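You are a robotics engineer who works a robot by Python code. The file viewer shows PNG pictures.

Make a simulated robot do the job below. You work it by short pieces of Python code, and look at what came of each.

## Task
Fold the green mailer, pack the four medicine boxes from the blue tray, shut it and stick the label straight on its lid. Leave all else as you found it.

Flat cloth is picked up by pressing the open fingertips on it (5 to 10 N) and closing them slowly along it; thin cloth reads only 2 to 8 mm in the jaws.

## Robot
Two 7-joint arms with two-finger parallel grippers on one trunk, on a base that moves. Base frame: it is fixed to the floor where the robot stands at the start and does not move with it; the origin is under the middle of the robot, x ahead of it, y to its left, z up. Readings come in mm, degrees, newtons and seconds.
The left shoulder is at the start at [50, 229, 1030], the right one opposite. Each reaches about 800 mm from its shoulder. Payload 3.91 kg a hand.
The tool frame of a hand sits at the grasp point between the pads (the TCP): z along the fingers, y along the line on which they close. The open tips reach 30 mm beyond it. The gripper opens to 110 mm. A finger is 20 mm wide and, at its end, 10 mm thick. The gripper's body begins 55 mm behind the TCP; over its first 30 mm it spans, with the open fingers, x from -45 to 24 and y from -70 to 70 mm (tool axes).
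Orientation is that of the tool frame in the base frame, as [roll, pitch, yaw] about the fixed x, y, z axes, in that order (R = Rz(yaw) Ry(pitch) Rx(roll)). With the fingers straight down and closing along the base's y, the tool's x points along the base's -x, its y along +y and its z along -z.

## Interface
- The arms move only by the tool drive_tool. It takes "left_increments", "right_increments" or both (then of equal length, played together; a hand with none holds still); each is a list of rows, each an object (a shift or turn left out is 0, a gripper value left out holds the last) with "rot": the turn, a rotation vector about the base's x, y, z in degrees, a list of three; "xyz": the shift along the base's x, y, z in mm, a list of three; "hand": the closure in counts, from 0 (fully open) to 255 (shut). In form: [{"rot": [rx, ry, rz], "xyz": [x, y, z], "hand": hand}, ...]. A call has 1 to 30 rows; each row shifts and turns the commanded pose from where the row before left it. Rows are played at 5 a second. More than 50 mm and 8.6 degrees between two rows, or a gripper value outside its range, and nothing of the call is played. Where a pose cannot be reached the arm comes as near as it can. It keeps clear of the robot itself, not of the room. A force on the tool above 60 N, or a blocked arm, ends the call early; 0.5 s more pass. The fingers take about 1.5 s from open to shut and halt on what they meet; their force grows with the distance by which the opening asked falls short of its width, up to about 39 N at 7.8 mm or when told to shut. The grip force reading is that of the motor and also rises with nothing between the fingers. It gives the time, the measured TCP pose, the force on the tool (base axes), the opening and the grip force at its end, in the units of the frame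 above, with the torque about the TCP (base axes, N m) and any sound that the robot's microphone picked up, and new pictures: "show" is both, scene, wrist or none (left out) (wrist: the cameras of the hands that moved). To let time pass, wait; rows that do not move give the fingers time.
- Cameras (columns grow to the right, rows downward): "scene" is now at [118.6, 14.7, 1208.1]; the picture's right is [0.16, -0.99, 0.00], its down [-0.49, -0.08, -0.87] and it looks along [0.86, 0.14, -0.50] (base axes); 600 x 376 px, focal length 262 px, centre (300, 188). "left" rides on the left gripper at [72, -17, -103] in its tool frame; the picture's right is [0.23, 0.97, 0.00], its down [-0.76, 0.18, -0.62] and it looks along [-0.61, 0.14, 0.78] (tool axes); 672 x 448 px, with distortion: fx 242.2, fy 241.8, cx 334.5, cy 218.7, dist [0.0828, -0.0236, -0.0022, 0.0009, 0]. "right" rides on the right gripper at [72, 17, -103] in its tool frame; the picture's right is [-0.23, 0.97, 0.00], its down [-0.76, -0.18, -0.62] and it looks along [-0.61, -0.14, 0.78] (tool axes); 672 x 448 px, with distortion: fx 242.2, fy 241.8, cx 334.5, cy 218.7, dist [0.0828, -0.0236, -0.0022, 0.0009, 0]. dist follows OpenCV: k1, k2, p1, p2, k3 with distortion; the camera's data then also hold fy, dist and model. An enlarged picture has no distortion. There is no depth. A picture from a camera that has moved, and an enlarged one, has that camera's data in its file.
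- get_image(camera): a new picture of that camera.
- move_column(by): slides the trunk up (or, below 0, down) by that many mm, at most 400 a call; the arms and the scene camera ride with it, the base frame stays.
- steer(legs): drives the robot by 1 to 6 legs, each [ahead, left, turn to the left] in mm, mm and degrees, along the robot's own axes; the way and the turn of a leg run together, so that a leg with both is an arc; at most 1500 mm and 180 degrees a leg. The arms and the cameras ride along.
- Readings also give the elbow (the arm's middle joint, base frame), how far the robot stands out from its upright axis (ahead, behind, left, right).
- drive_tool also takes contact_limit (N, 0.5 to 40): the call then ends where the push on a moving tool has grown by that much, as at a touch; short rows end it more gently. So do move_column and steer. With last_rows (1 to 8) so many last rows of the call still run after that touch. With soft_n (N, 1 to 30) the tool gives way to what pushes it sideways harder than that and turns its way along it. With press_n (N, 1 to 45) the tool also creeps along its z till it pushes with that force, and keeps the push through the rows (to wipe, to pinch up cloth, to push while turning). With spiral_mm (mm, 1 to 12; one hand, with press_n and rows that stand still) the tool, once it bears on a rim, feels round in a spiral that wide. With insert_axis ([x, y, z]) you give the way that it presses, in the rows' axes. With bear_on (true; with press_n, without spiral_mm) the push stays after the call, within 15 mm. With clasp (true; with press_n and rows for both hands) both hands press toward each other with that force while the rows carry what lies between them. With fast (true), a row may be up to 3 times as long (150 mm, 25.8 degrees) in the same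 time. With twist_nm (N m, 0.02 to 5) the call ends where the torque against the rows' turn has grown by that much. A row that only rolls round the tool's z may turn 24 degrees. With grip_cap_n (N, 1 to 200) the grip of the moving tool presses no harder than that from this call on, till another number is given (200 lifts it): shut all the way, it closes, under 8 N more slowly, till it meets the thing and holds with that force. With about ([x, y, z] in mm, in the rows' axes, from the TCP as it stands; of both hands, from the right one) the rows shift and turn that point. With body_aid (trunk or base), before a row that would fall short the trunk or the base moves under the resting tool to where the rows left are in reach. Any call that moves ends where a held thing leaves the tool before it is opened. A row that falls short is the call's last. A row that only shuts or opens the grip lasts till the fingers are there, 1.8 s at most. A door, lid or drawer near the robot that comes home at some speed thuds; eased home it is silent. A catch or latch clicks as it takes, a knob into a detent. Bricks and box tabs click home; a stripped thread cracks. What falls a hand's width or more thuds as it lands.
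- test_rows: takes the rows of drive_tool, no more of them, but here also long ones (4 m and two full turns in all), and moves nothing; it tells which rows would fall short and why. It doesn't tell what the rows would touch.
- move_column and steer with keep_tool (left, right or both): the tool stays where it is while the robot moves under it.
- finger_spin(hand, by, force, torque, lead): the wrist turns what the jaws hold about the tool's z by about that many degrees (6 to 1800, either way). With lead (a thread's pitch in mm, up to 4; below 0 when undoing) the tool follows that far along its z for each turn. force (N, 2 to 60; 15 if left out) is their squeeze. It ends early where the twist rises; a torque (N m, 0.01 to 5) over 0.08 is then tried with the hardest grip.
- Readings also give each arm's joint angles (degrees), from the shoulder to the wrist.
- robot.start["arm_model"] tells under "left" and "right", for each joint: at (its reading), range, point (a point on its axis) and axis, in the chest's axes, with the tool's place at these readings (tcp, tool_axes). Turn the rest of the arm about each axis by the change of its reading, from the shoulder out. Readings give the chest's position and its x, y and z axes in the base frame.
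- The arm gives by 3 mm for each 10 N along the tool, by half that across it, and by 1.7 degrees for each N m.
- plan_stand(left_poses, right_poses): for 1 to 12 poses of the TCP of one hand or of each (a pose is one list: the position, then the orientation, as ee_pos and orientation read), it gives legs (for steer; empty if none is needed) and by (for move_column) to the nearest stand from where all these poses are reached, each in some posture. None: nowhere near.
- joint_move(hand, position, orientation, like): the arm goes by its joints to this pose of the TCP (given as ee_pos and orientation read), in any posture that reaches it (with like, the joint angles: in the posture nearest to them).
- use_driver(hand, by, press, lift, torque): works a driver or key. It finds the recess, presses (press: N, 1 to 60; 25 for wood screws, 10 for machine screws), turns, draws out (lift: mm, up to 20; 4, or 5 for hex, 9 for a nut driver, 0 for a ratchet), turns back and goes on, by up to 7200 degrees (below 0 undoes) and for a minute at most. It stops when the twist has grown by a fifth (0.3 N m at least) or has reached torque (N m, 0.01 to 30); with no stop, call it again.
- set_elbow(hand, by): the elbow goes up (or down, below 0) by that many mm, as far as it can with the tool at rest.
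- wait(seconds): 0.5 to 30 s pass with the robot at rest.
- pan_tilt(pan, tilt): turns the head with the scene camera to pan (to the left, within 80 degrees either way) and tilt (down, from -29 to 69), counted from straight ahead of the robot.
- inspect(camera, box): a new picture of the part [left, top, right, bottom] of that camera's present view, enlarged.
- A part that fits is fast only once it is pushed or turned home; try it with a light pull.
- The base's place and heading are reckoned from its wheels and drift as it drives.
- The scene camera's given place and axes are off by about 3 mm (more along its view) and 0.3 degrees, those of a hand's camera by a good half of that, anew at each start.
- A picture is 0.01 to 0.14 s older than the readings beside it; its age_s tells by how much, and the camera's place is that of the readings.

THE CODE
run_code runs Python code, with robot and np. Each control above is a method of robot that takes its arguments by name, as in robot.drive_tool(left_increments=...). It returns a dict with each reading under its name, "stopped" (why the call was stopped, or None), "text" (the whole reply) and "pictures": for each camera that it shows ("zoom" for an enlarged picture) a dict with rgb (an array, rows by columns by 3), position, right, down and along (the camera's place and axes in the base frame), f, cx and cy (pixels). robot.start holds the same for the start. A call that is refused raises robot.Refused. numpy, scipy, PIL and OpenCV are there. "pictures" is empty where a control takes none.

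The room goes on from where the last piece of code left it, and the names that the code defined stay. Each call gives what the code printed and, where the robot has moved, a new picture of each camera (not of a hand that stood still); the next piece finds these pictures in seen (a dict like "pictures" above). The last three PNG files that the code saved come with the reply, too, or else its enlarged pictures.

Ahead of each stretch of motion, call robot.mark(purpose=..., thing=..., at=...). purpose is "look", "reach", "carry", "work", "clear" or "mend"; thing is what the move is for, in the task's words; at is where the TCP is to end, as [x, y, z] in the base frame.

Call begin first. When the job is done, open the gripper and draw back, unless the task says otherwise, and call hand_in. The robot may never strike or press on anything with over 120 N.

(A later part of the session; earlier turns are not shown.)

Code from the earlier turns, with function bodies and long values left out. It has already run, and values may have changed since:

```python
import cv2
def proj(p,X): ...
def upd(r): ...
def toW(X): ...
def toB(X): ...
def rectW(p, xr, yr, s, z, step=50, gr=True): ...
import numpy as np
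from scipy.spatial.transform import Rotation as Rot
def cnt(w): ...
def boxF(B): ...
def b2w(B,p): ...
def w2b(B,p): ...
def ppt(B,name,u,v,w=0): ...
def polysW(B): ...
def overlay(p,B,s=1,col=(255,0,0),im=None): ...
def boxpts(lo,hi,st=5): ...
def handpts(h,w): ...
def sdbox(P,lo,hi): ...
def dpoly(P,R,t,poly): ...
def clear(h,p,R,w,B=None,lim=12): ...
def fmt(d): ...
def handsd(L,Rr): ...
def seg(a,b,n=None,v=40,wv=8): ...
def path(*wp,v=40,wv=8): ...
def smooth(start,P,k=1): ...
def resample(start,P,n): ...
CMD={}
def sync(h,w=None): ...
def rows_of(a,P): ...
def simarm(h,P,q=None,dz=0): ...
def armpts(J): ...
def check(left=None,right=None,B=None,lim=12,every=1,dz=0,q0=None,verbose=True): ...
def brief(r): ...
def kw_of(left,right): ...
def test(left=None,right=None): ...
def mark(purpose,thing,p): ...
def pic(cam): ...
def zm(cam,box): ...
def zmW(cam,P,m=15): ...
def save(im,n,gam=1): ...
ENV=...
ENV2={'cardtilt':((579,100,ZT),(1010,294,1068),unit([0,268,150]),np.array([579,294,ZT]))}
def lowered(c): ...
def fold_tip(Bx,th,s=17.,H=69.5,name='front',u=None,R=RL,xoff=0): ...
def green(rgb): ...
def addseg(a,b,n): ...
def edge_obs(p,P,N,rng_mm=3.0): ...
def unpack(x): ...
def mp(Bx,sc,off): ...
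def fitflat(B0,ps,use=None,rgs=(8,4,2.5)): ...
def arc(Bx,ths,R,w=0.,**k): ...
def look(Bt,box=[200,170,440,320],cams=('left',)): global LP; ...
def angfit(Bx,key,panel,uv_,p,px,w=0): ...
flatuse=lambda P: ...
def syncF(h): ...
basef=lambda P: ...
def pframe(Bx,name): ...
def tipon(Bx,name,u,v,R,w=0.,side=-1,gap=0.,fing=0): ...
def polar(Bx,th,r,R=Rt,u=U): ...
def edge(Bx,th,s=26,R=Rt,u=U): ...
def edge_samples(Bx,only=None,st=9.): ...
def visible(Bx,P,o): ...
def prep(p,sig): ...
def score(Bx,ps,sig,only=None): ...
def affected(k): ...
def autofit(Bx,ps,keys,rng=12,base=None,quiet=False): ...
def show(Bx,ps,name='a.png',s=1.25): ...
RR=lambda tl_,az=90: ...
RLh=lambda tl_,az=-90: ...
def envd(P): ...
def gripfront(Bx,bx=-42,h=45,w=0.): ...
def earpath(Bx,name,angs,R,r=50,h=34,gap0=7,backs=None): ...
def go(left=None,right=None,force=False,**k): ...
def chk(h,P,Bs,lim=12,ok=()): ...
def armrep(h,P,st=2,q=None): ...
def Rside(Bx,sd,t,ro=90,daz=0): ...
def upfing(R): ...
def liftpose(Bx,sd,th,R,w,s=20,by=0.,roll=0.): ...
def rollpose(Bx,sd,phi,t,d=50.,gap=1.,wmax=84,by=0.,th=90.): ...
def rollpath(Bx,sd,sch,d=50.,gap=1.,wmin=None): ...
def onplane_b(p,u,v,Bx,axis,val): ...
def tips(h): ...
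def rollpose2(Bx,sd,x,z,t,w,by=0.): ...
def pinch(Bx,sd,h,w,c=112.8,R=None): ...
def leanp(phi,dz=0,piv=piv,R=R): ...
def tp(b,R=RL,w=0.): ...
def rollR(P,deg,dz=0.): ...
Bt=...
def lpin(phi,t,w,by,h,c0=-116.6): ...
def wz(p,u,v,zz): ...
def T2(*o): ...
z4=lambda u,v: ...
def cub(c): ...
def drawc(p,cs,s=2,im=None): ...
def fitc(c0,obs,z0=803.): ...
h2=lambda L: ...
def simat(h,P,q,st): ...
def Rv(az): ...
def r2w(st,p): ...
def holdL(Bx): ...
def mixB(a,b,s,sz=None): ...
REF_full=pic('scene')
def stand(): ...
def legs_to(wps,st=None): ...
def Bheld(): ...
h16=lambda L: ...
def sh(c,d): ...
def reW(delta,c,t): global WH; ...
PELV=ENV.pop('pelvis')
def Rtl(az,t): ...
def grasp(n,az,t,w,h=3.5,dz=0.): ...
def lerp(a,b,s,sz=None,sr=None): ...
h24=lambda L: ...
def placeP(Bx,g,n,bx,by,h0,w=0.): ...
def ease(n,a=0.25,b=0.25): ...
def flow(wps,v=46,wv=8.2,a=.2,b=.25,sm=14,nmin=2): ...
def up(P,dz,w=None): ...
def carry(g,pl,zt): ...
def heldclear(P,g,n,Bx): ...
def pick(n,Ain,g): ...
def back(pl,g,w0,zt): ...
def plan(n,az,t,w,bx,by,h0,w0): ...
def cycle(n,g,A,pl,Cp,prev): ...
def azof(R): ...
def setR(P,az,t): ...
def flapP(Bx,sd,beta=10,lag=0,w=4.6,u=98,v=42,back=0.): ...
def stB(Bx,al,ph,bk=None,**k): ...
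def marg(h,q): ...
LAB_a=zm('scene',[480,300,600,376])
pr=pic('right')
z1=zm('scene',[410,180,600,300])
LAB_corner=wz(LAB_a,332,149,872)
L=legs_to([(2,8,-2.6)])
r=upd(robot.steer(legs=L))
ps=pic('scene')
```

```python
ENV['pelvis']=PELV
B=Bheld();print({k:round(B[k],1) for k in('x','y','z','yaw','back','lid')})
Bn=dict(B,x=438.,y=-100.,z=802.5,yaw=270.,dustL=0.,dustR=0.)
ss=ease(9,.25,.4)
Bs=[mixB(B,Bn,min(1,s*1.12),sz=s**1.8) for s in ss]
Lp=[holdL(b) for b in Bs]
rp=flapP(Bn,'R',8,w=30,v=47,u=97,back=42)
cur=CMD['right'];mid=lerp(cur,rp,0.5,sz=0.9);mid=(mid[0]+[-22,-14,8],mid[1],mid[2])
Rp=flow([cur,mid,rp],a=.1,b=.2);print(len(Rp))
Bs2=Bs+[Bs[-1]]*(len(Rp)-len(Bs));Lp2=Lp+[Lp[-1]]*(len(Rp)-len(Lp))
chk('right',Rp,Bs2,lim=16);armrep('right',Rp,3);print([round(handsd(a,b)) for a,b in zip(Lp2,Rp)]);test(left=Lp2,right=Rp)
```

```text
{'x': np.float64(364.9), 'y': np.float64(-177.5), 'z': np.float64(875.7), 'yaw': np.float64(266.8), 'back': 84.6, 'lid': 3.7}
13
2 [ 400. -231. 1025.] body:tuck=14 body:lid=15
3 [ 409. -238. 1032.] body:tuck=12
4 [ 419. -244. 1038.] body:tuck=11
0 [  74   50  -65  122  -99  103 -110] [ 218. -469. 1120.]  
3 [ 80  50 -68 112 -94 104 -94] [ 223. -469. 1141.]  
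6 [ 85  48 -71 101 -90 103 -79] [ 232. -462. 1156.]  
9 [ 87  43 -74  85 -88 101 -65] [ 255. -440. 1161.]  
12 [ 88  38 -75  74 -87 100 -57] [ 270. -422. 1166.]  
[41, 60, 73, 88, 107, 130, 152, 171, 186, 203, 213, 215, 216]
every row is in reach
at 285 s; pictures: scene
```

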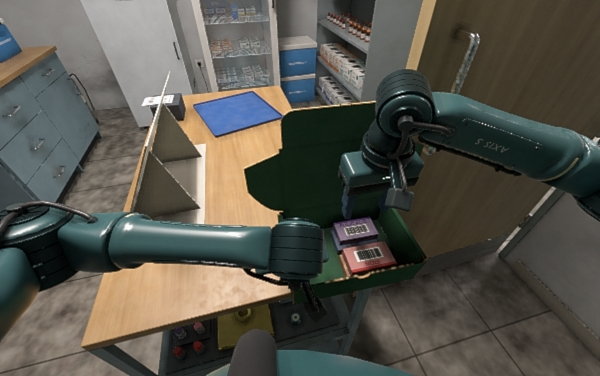

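```python
mark('carry','packed green mailer',Lp[-1])
r=go(left=Lp,right=[cur]+Rp,grip_cap_n=200)
print(r['left_ft_torque'])
B=Bn
ps=zmW('scene',np.vstack(list(polysW(B).values())),m=6);pr=pic('right')
B=autofit(B,[ps,pr],['x','y','yaw','back','lid','tuck','front','dustL','dustR'],rng=4,base=['base','front','back','sideR','innerR'])
show(B,[ps,pr],'a.png',1.4)
```

```text
t 288.4 
  left [443.7  12.6 838.4] err [ 0.8  1.1 -0.4] 0.5deg F [1.2 0.2 0.3] w 8.8 g 39.1 q [  70   22 -100  107 -145   82  -82] el [ 339  307 1066]
  right [ 526.3 -259.  1041.5] err [0.7 1.5 0.1] 0.1deg F [ 0.5 -0.5  0.1] w 30.5 g 0.1 q [ 84  37 -69  74 -92 103 -57] el [ 276 -420 1148]
  > stops so far: 2
[-0.01, 0.3, 0.12]
{'x': 440.0, 'y': -101.7, 'z': 802.5, 'yaw': 270.8, 'front': 84.4, 'back': 85.0, 'frontR': 90, 'frontL': 90, 'lid': 2.4, 'backR': 90, 'backL': 90, 'tuck': -0.5, 'sideR': 90, 'rollR': 180, 'sideL': 90, 'dustL': -2.1, 'rollL': 180, 'dustR': 2.0}
at 288 s; pictures: scene, right, left, a.png
```

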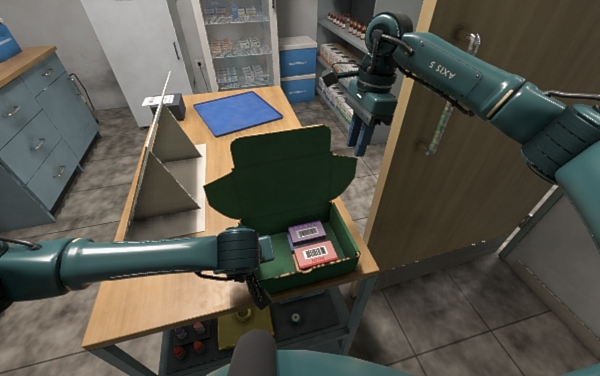

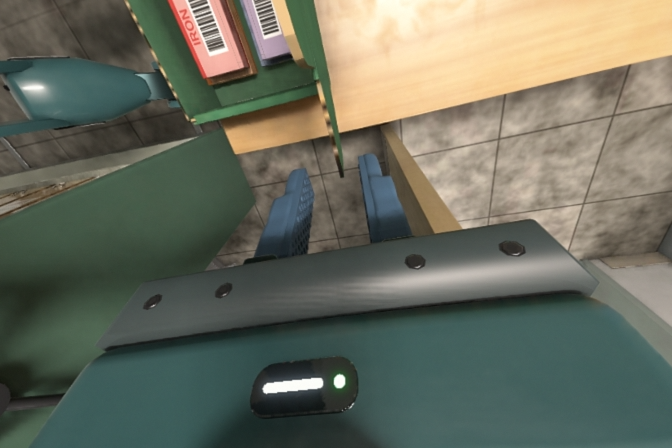

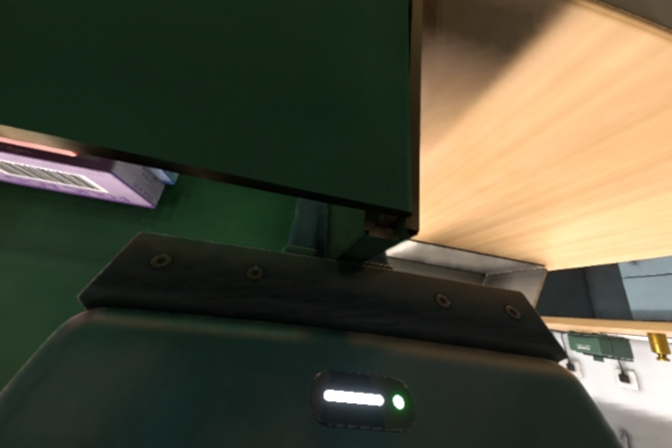

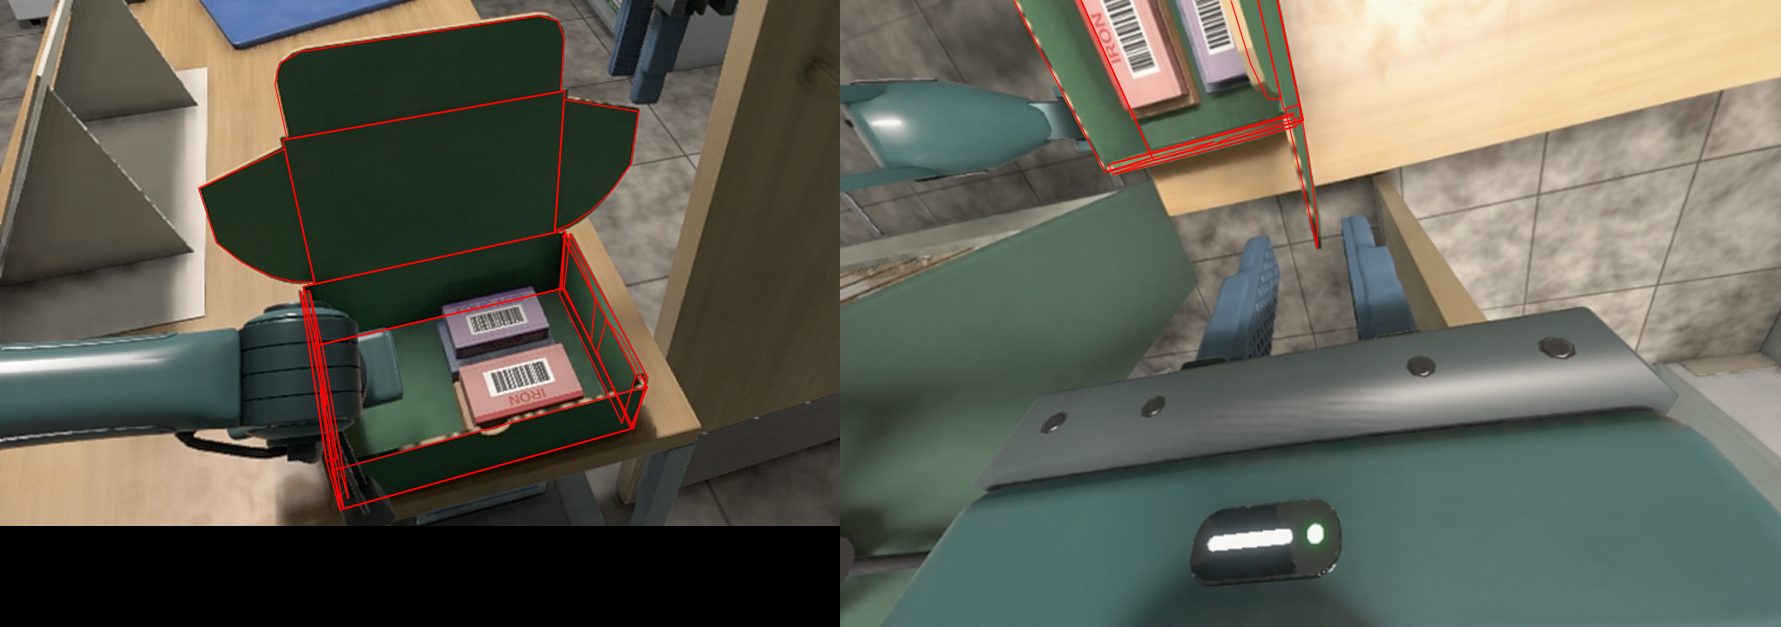

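```python
l0=CMD['left'];lz=l0[1][:,2]
lp=flapP(B,'L',6,w=26,v=45,u=97,back=42)
l1=(l0[0],l0[1],23.);l2=(l0[0]-lz*30,l0[1],26.);l3=(l0[0]-lz*62+[6,0,22],l0[1],26.)
mid=lerp(l3,lp,0.45,sz=0.8,sr=0.55);mid=(mid[0]+[-8,8,4],mid[1],26.)
Lp=[l1]+flow([l1,l2,l3,mid,lp],a=.1,b=.2,sm=8);print(len(Lp))
chk('left',Lp,B,lim=16);armrep('left',Lp,3);test(left=Lp)
print(ENV2['cardtilt'])
zc=zm('scene',[120,60,220,180]);save(cv2.resize(zc['rgb'],None,fx=2,fy=2),'a.png');print(proj(zc,toB(np.array([[579,145,1068.],[999,140,1068]])))*2)
```

```text
17
0 [443.  12. 839.] body:sideL=-0 body:spineL=1 body:innerL=2 body:frontL=2 f-:innerL=4 f-:spineL=5 f-:base=6 f+:sideL=7 f+:table=8 f-:table=8 f+:spineL=8 f+:backL=9 f+:frontL=10 f+:base=10 f-:frontL=11 f-:backL=11 cam:front=13 f-:sideL=13 cam:frontL=15 f+:innerL=16
1 [434.  12. 854.] f-:innerL=5 f-:spineL=6 f+:sideL=8 f+:spineL=9 f+:backL=11 f+:frontL=11 f-:frontL=12 f-:backL=12 body:spineL=13 body:sideL=14 body:innerL=14 f-:sideL=14
2 [421.  12. 893.] f-:innerL=6 f-:spineL=7 f+:sideL=9 f+:spineL=10 f+:frontL=11 f-:frontL=13 f-:sideL=15
11 [ 483.   45. 1027.] body:tuck=11 f-:dustL=15
12 [ 496.   48. 1031.] f-:dustL=9
13 [ 509.   51. 1035.] f-:dustL=7
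14 [ 519.   53. 1038.] f-:dustL=11
0 [  70   21 -101  107 -146   82  -81] [ 339.  305. 1066.]  
3 [  76   23  -92  116 -135   95  -78] [ 347.  310. 1097.]  
6 [  79   23  -83  110 -120  100  -66] [ 351.  311. 1117.]  
9 [  85   24  -78  101 -105  102  -53] [ 354.  314. 1148.]  
12 [ 87  23 -76  88 -97 101 -43] [ 355.  312. 1157.]  
15 [ 88  22 -75  76 -91 100 -35] [ 357.  306. 1163.]  
16 [ 88  22 -75  75 -90 100 -34] [ 357.  306. 1164.]  
every row is in reach
((579, 100, 795.0), (1010, 294, 1068), array([0. , 0.9, 0.5]), array([579., 294., 795.]))
[[460.2 522.1]
 [601.1  59.3]]
at 288 s; pictures: scene, a.png
```

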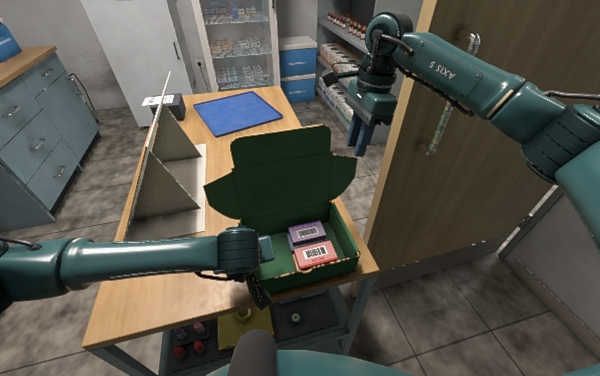

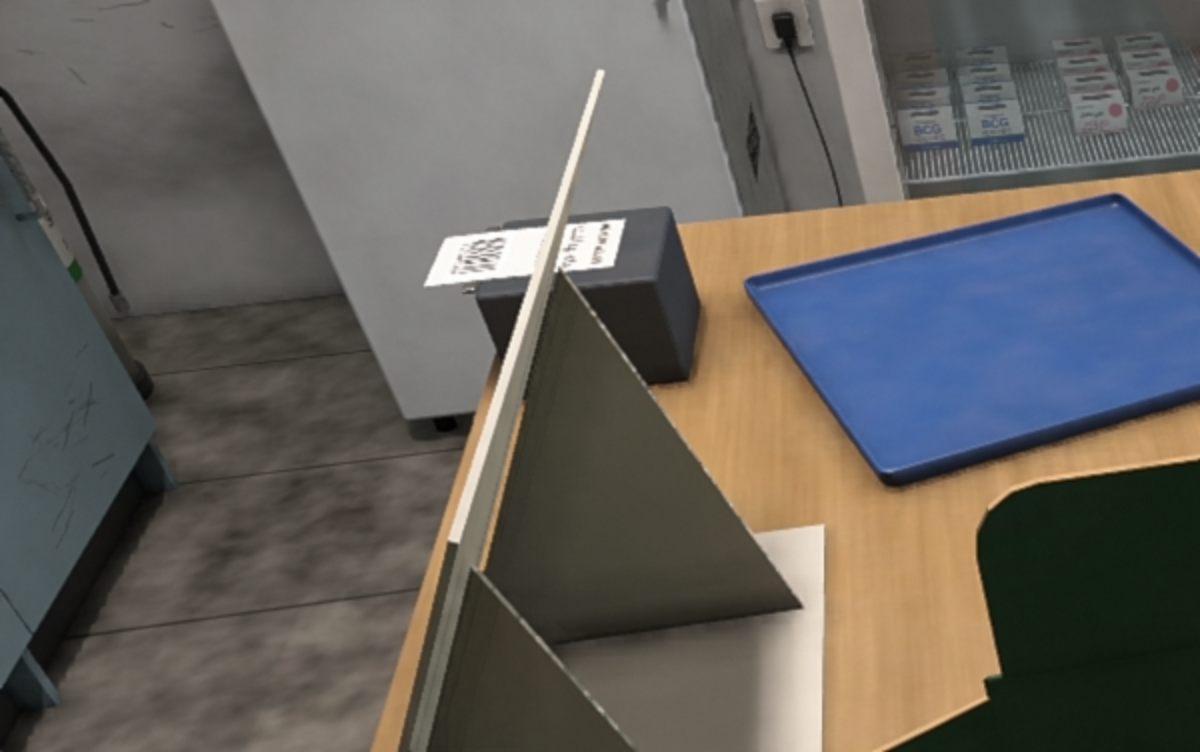

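```python
lp=flapP(B,'L',6,w=26,v=45,u=97,back=44)
mid=lerp(l3,lp,0.45,sz=1.0,sr=0.55);mid=(mid[0]+[-8,12,4],mid[1],26.)
Lp=[l1]+flow([l1,l2,l3,mid,lp],a=.1,b=.2,sm=8)
chk('left',Lp[3:],B,lim=14)
mark('reach','left dust flap of the lid',lp[0]+[0,0,-44])
r=go(left=Lp)
ps=zmW('scene',np.vstack(list(polysW(B).values())),m=6);pr=pic('right');pl=pic('left')
B=autofit(B,[ps,pr,pl],['x','y','yaw','back','lid','tuck','front','dustL','dustR'],rng=3,base=['base','front','back','sideR','innerR','sideL','innerL'])
show(B,[pl,pr],'a.png',1.4);show(B,[ps],'b.png',2)
```

```text
t 292.4 
  left [ 530.3   56.  1043.2] err [ 0.6  0.3 -0.3] 0.1deg F [0.4 0.1 0.5] w 26.1 g 0.0 q [ 90  22 -78  74 -88  98 -35] el [ 356  307 1171]
  right [ 525.6 -260.3 1040.8] err [-0.   0.2 -0.6] 0.1deg F [0.2 0.2 0.2] w 30.5 g 0.2 q [ 84  37 -68  74 -92 103 -57] el [ 275 -419 1151]
  > stops so far: 2
{'x': 441.1, 'y': -101.1, 'z': 802.5, 'yaw': 270.6, 'front': 84.3, 'back': 84.0, 'frontR': 90, 'frontL': 90, 'lid': 2.5, 'backR': 90, 'backL': 90, 'tuck': -0.5, 'sideR': 90, 'rollR': 180, 'sideL': 90, 'dustL': 2.1, 'rollL': 180, 'dustR': 4.6}
at 292 s; pictures: scene, left, a.png, b.png
```

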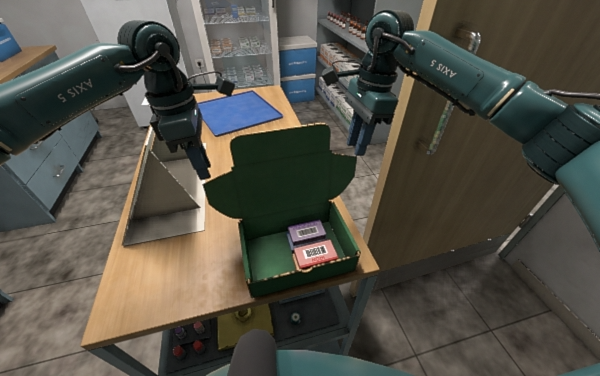

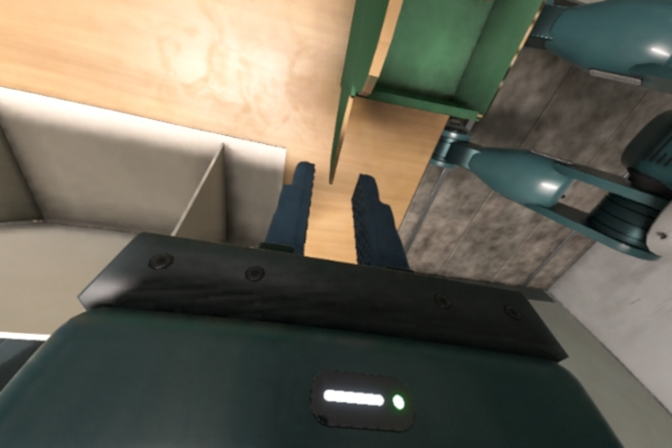

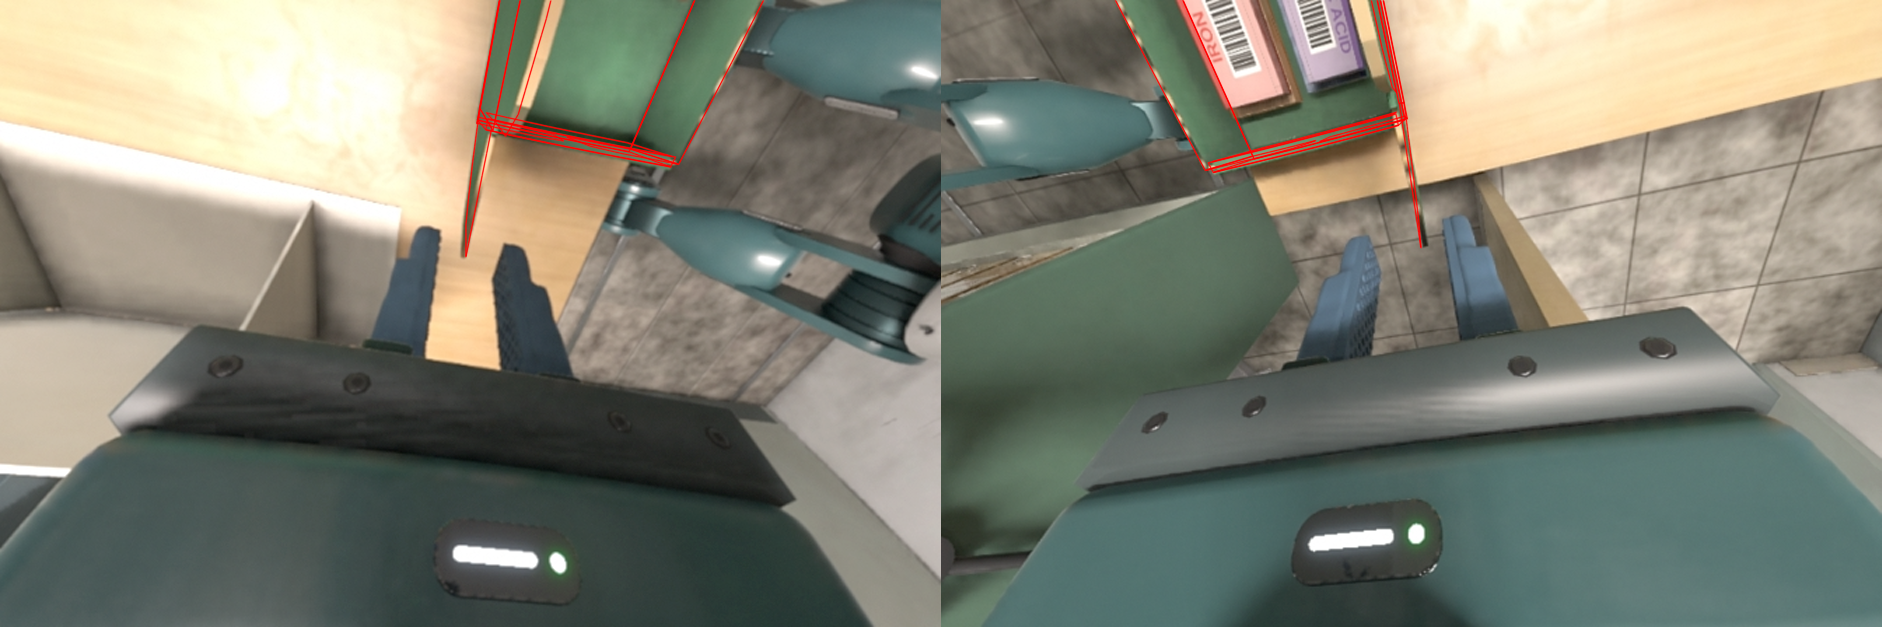

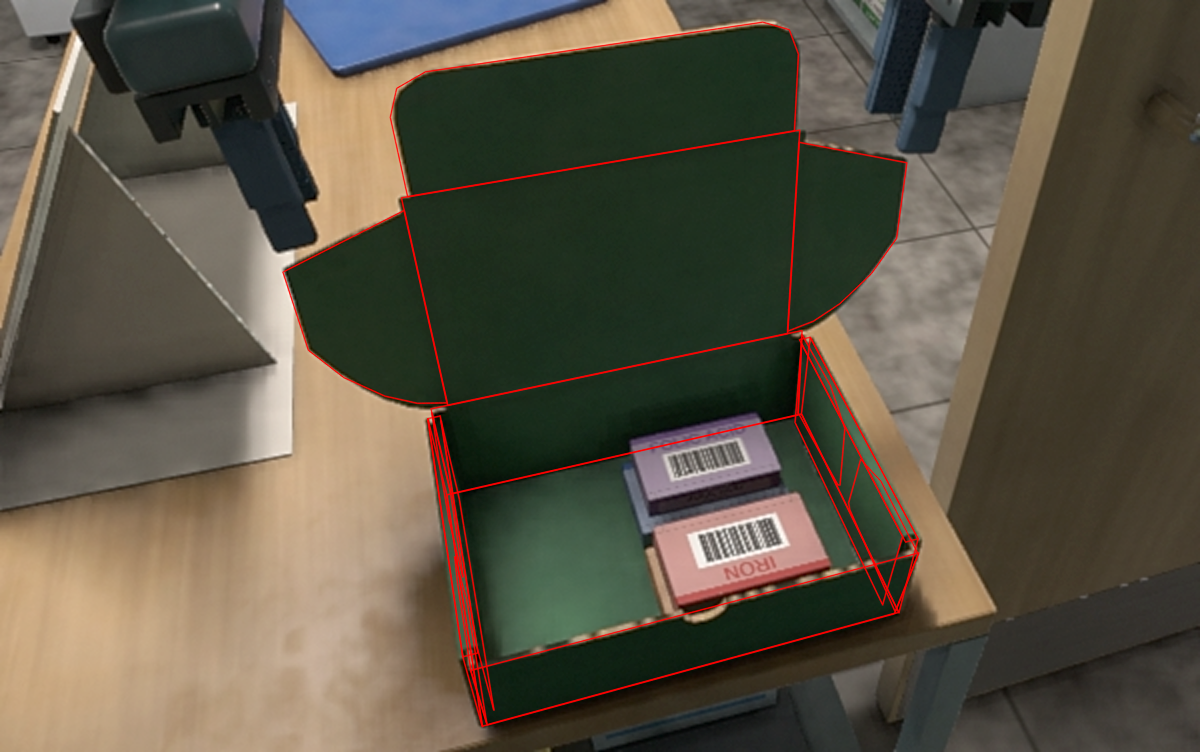

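```python
U,V,WG=96,45,4.3
B['dustR']=3.;B['dustL']=1.5
def both(b,**k): return flapP(b,'L',u=U,v=V,**k),flapP(b,'R',u=U,v=V,**k)
D0=[both(B,beta=6,w=w,back=bk) for w,bk in ((24,34),(20,16),(14,3),(8,0),(WG,0))]
als=2+94*ease(14,.15,.2)
Bs1=[dict(B,dustL=a,dustR=a) for a in als]
D1=[both(b,beta=6-2*(a/96),lag=min(5.5,a*0.5),w=WG) for a,b in zip(als,Bs1)]
phs=[(0,85.5,3,1),(6,87.5,2,2),(13,89.5,1,3),(21,90,0,3),(29,90,-1,3),(37,90,-2,3),(44,90,-2,3),(49,90,-2,3)]
Bs2=[stB(B,96,ph,bk) for ph,bk,be,dn in phs]
D2=[both(b,beta=be,lag=5.5,w=WG,back=-dn) for b,(ph,bk,be,dn) in zip(Bs2,phs)]
LL=[d[0] for d in D0+D1+D2];RRr=[d[1] for d in D0+D1+D2];BB=[B]*5+Bs1+Bs2
for h,P in (('left',LL),('right',RRr)):
    for i,(p_,b) in enumerate(zip(P,BB)):
        c={k:v for k,v in clear(h,*p_,b,12).items() if not(k[0]=='f' and 'dust' in k)}
        if c: print(h,i,fmt(c))
    armrep(h,P,6)
print([round(handsd(a,b)) for a,b in zip(LL,RRr)]);test(left=LL,right=RRr)
```

```text
left 6 body:card=10
left 20 body:tuck=12
left 21 body:tuck=10
left 22 body:tuck=9
left 23 body:tuck=7
left 24 body:tuck=5
left 25 body:tuck=5
left 26 body:tuck=5
0 [ 89  22 -78  74 -88  98 -32] [ 356.  305. 1166.]  
6 [ 86  23 -79  78 -91  94 -14] [ 354.  311. 1149.]  
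12 [ 86  22 -81  86 -94  96  42] [ 356.  304. 1152.]  
18 [ 88  15 -83  82 -93  97  82] [ 363.  271. 1159.]  
24 [  85   19  -98  120 -133   94  118] [ 358.  291. 1137.]  
26 [  84   15 -109  123 -149   98  129] [ 361.  269. 1127.]  
right 20 body:tuck=12
right 21 body:tuck=10
right 22 body:tuck=9
right 23 body:tuck=7
right 24 body:tuck=5
right 25 body:tuck=5
right 26 body:tuck=5
0 [ 86  34 -72  70 -92 103 -55] [ 282. -406. 1153.]  
6 [ 82  37 -73  76 -93  99 -40] [ 273. -416. 1139.]  
12 [ 83  40 -75  89 -95  98  17] [ 264. -429. 1141.]  
18 [ 85  36 -79  90 -95  99  61] [ 277. -412. 1150.]  
24 [  71   55  -85  133 -138   79   87] [ 193. -486. 1108.] chandle=32 
26 [  67   58  -94  137 -163   76   98] [ 178. -491. 1094.] chandle=28 
[120, 116, 113, 113, 113, 113, 117, 122, 128, 136, 146, 142, 127, 114, 102, 93, 75, 60, 53, 54, 55, 56, 57, 57, 58, 58, 58]
every row is in reach
at 292 s; pictures: scene
```

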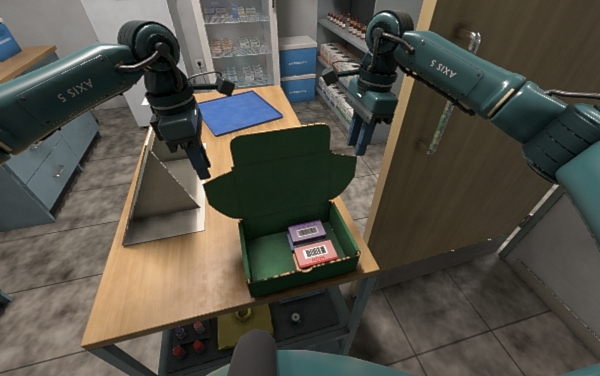

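```python
mark('reach','dust flaps of the lid',D0[-1][1])
r=go(left=[d[0] for d in D0],right=[d[1] for d in D0],quiet=True);print(r['left_opening'],r['right_opening'],r['left_wrist_force'],r['right_wrist_force'])
mark('work','dust flaps of the lid',D1[-1][1])
r=go(left=[d[0] for d in D1],right=[d[1] for d in D1])
ps=zmW('scene',np.vstack(list(polysW(B).values())),m=6);pr=pic('right');pl=pic('left')
Bt=autofit(Bs1[-1],[ps,pr,pl],['x','y','yaw','back','lid','tuck','dustL','dustR'],rng=4,base=['base','front','back','sideR','innerR','sideL','innerL'])
show(Bt,[pl,pr],'a.png',1.4);show(Bt,[ps],'b.png',2)
```

```text
5.2 4.9 [0.1, -0.1, -0.2] [0.6, 0.0, -0.8]
Traceback (most recent call last):
  File "code157", line 4, in <module>
    r=go(left=[d[0] for d in D1],right=[d[1] for d in D1])
  File "code71", line 8, in go
    r=_go0(left,right,**k)
Refused: row 2 steps farther than a row can; nothing moved
at 294 s; pictures: scene, right, left
```

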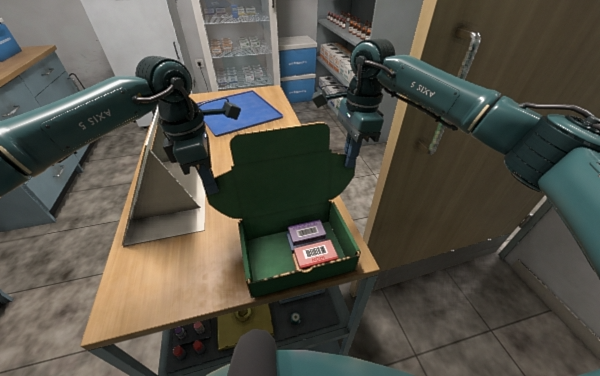

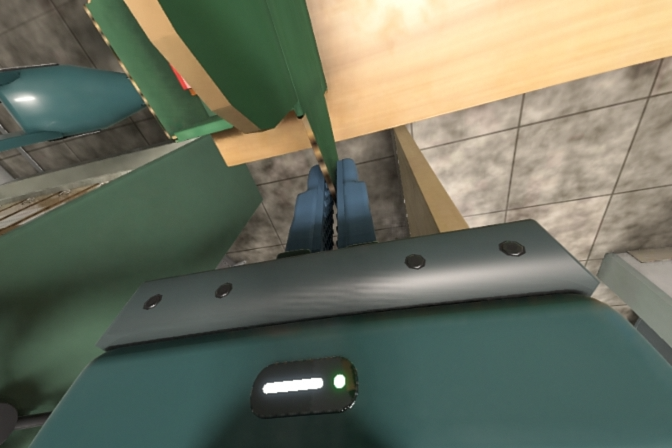

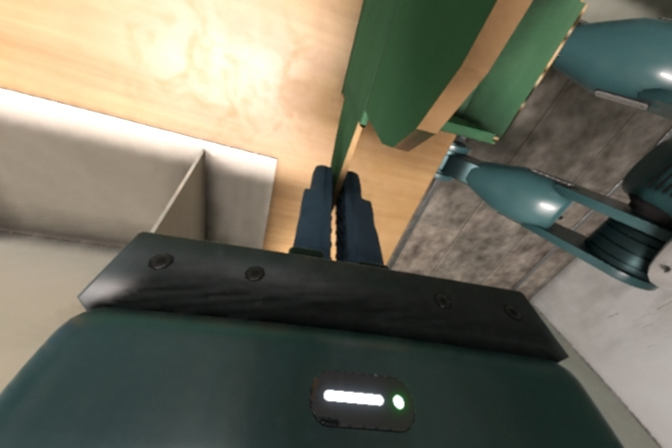

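```python
als=2+94*ease(16,.2,.2)
Bs1=[dict(B,dustL=a,dustR=a) for a in als]
D1=[both(b,beta=6-2*(a/96),lag=min(6.5,a*0.22),w=WG) for a,b in zip(als,Bs1)]
def steps(h,P):
    Q=[CMD[h]]+P;return max(np.linalg.norm(b[0]-a[0]) for a,b in zip(Q,Q[1:])),max(np.degrees(np.linalg.norm(Rot.from_matrix(b[1]@a[1].T).as_rotvec())) for a,b in zip(Q,Q[1:]))
print(steps('left',[d[0] for d in D1]),steps('right',[d[1] for d in D1]))
mark('work','dust flaps of the lid',D1[-1][1])
r=go(left=[d[0] for d in D1],right=[d[1] for d in D1])
ps=zmW('scene',np.vstack(list(polysW(B).values())),m=6);pr=pic('right');pl=pic('left')
Bt=autofit(Bs1[-1],[ps,pr,pl],['x','y','yaw','back','lid','tuck','dustL','dustR'],rng=4,base=['base','front','back','sideR','innerR','sideL','innerL'])
show(Bt,[pl,pr],'a.png',1.4);show(Bt,[ps],'b.png',2)
```

```text
(np.float64(5.9892844124113465), np.float64(8.629894223498473)) (np.float64(5.989284412411203), np.float64(8.62989422349847))
t 298.6 
  left [ 484.5    0.3 1002.5] err [1.4 1.4 0.8] 0.3deg F [ 0.4  0.5 -0.2] w 4.6 g 4.7 q [ 86  15 -81  83 -96  98  83] el [ 365  272 1154]
  right [ 485.3 -199.3 1000.8] err [ 0.2  0.9 -0.9] 0.3deg F [ 0.5 -1.8 -0.4] w 5.4 g 2.3 q [  78   35  -70   90 -101  103   61] el [ 278 -407 1128]
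  > stops so far: 2
{'x': 444.8, 'y': -101.7, 'z': 802.5, 'yaw': 270.5, 'front': 84.3, 'back': 84.3, 'frontR': 90, 'frontL': 90, 'lid': 2.5, 'backR': 90, 'backL': 90, 'tuck': 1.4, 'sideR': 90, 'rollR': 180, 'sideL': 90, 'dustL': 97.5, 'rollL': 180, 'dustR': 96.5}
at 299 s; pictures: scene, right, left, a.png, b.png
```

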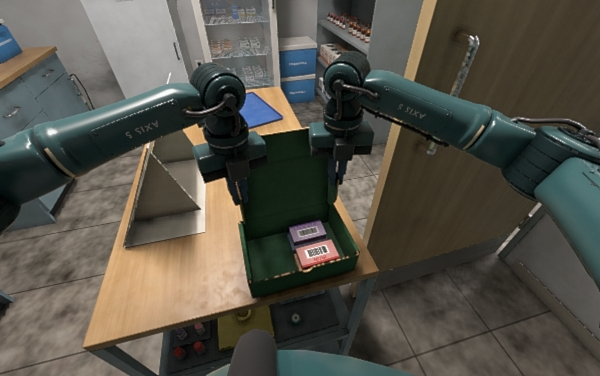

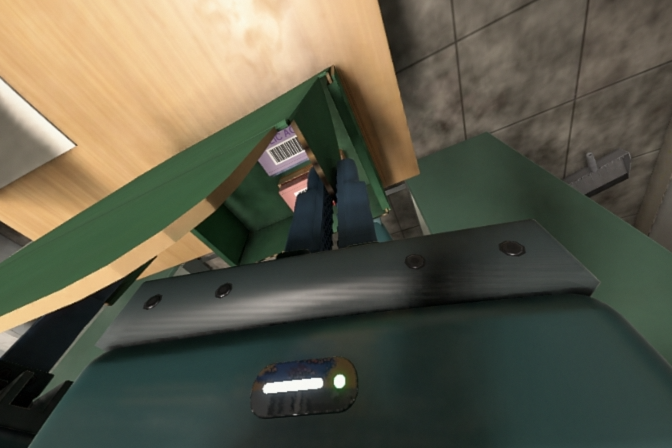

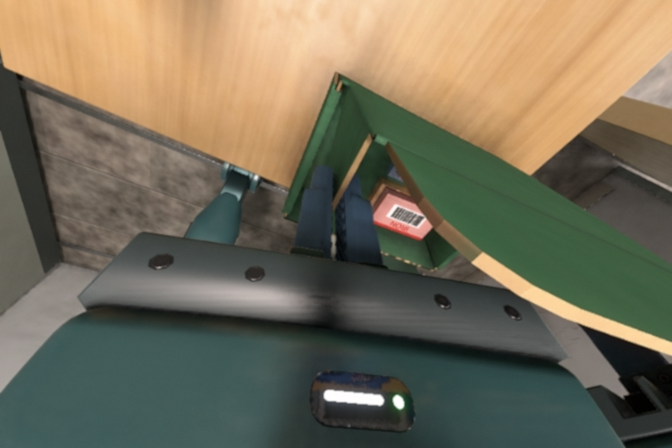

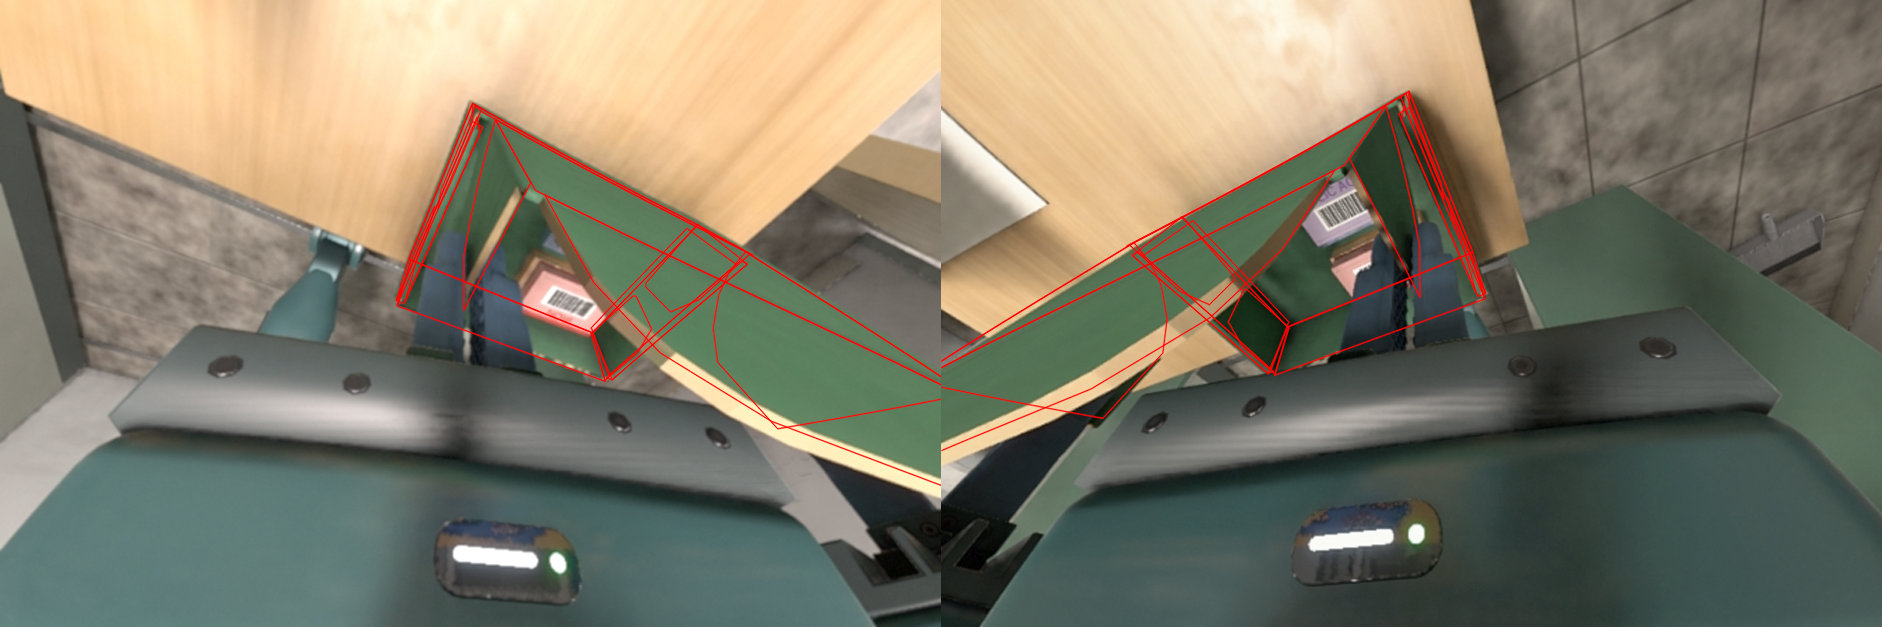

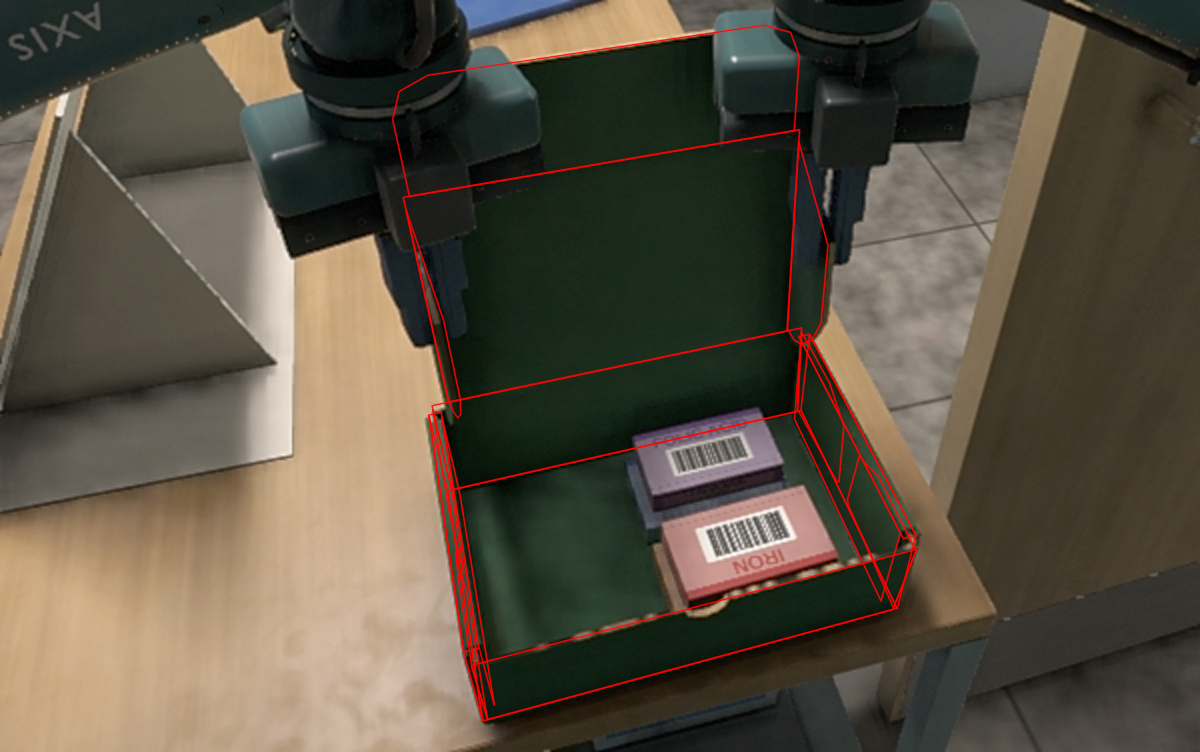

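```python
B=dict(Bt,dustL=96,dustR=96)
def inflap(h,sd,Bx):
    q=1 if sd=='R' else -1;Rp,t=pframe(Bx,'dust'+sd);p,R,w=CMD[h];l=(p+R@[0,0,30]-t)@Rp;return -q*l[0],l[1],l[2]
uvL,uvR=inflap('left','L',B),inflap('right','R',B);print(uvL,uvR)
phs=[(-1,85,3.5,1.5),(4,87,2.5,3),(11,89,1.5,3.5),(19,90,0,3.5),(27,90,-1,3.5),(35,90,-2,3.5),(42,90,-3,3.5),(47,90,-3,3.5),(50,90,-3,3.5)]
Bs2=[stB(B,96,ph,bk) for ph,bk,be,dn in phs]
LL=[flapP(b,'L',beta=be,lag=6.5,w=WG,u=uvL[0],v=uvL[1],back=-dn) for b,(ph,bk,be,dn) in zip(Bs2,phs)]
RRr=[flapP(b,'R',beta=be,lag=6.5,w=WG,u=uvR[0],v=uvR[1],back=-dn) for b,(ph,bk,be,dn) in zip(Bs2,phs)]
print(steps('left',LL),steps('right',RRr),fmt({k:v for k,v in clear('right',*RRr[-1],Bs2[-1],18).items() if 'dust' not in k}))
mark('work','lid of the mailer',RRr[-1])
r=go(left=LL,right=RRr,contact_limit=25)
ps=zmW('scene',np.vstack(list(polysW(Bs2[-1]).values())),m=14);pr=pic('right');pl=pic('left')
show(Bs2[-1],[pl,pr],'a.png',1.4);show(Bs2[-1],[ps],'b.png',2)
```

```text
(np.float64(95.97632113004185), np.float64(48.00504082414038), np.float64(-2.2103375285382625)) (np.float64(95.9940291694545), np.float64(47.8270000567493), np.float64(-0.9023864714328466))
(np.float64(18.72791523198633), np.float64(7.027032642987956)) (np.float64(18.7218297874309), np.float64(7.0270326429879555)) body:tuck=3 f+:spineR=12 f+:innerR=13 f+:sideR=14 f+:frontR=15
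t 304.9 
  left [395.1  -1.4 916.7] err [0.1 0.7 0.1] 0.5deg F [0.5 0.6 4.4] w 5.0 g 4.7 q [  81   15 -110  122 -152   98  129] el [ 362  267 1122]
  right [ 400.6 -200.3  916.7] err [ 3.7  1.9 -0. ] 0.3deg F [-1.1 -0.3  0. ] w 5.1 g 4.1 q [  97   49 -129  136 -164   69  120] el [ 226 -470 1187]
  > stops so far: 2
at 305 s; pictures: scene, right, left, a.png, b.png
```

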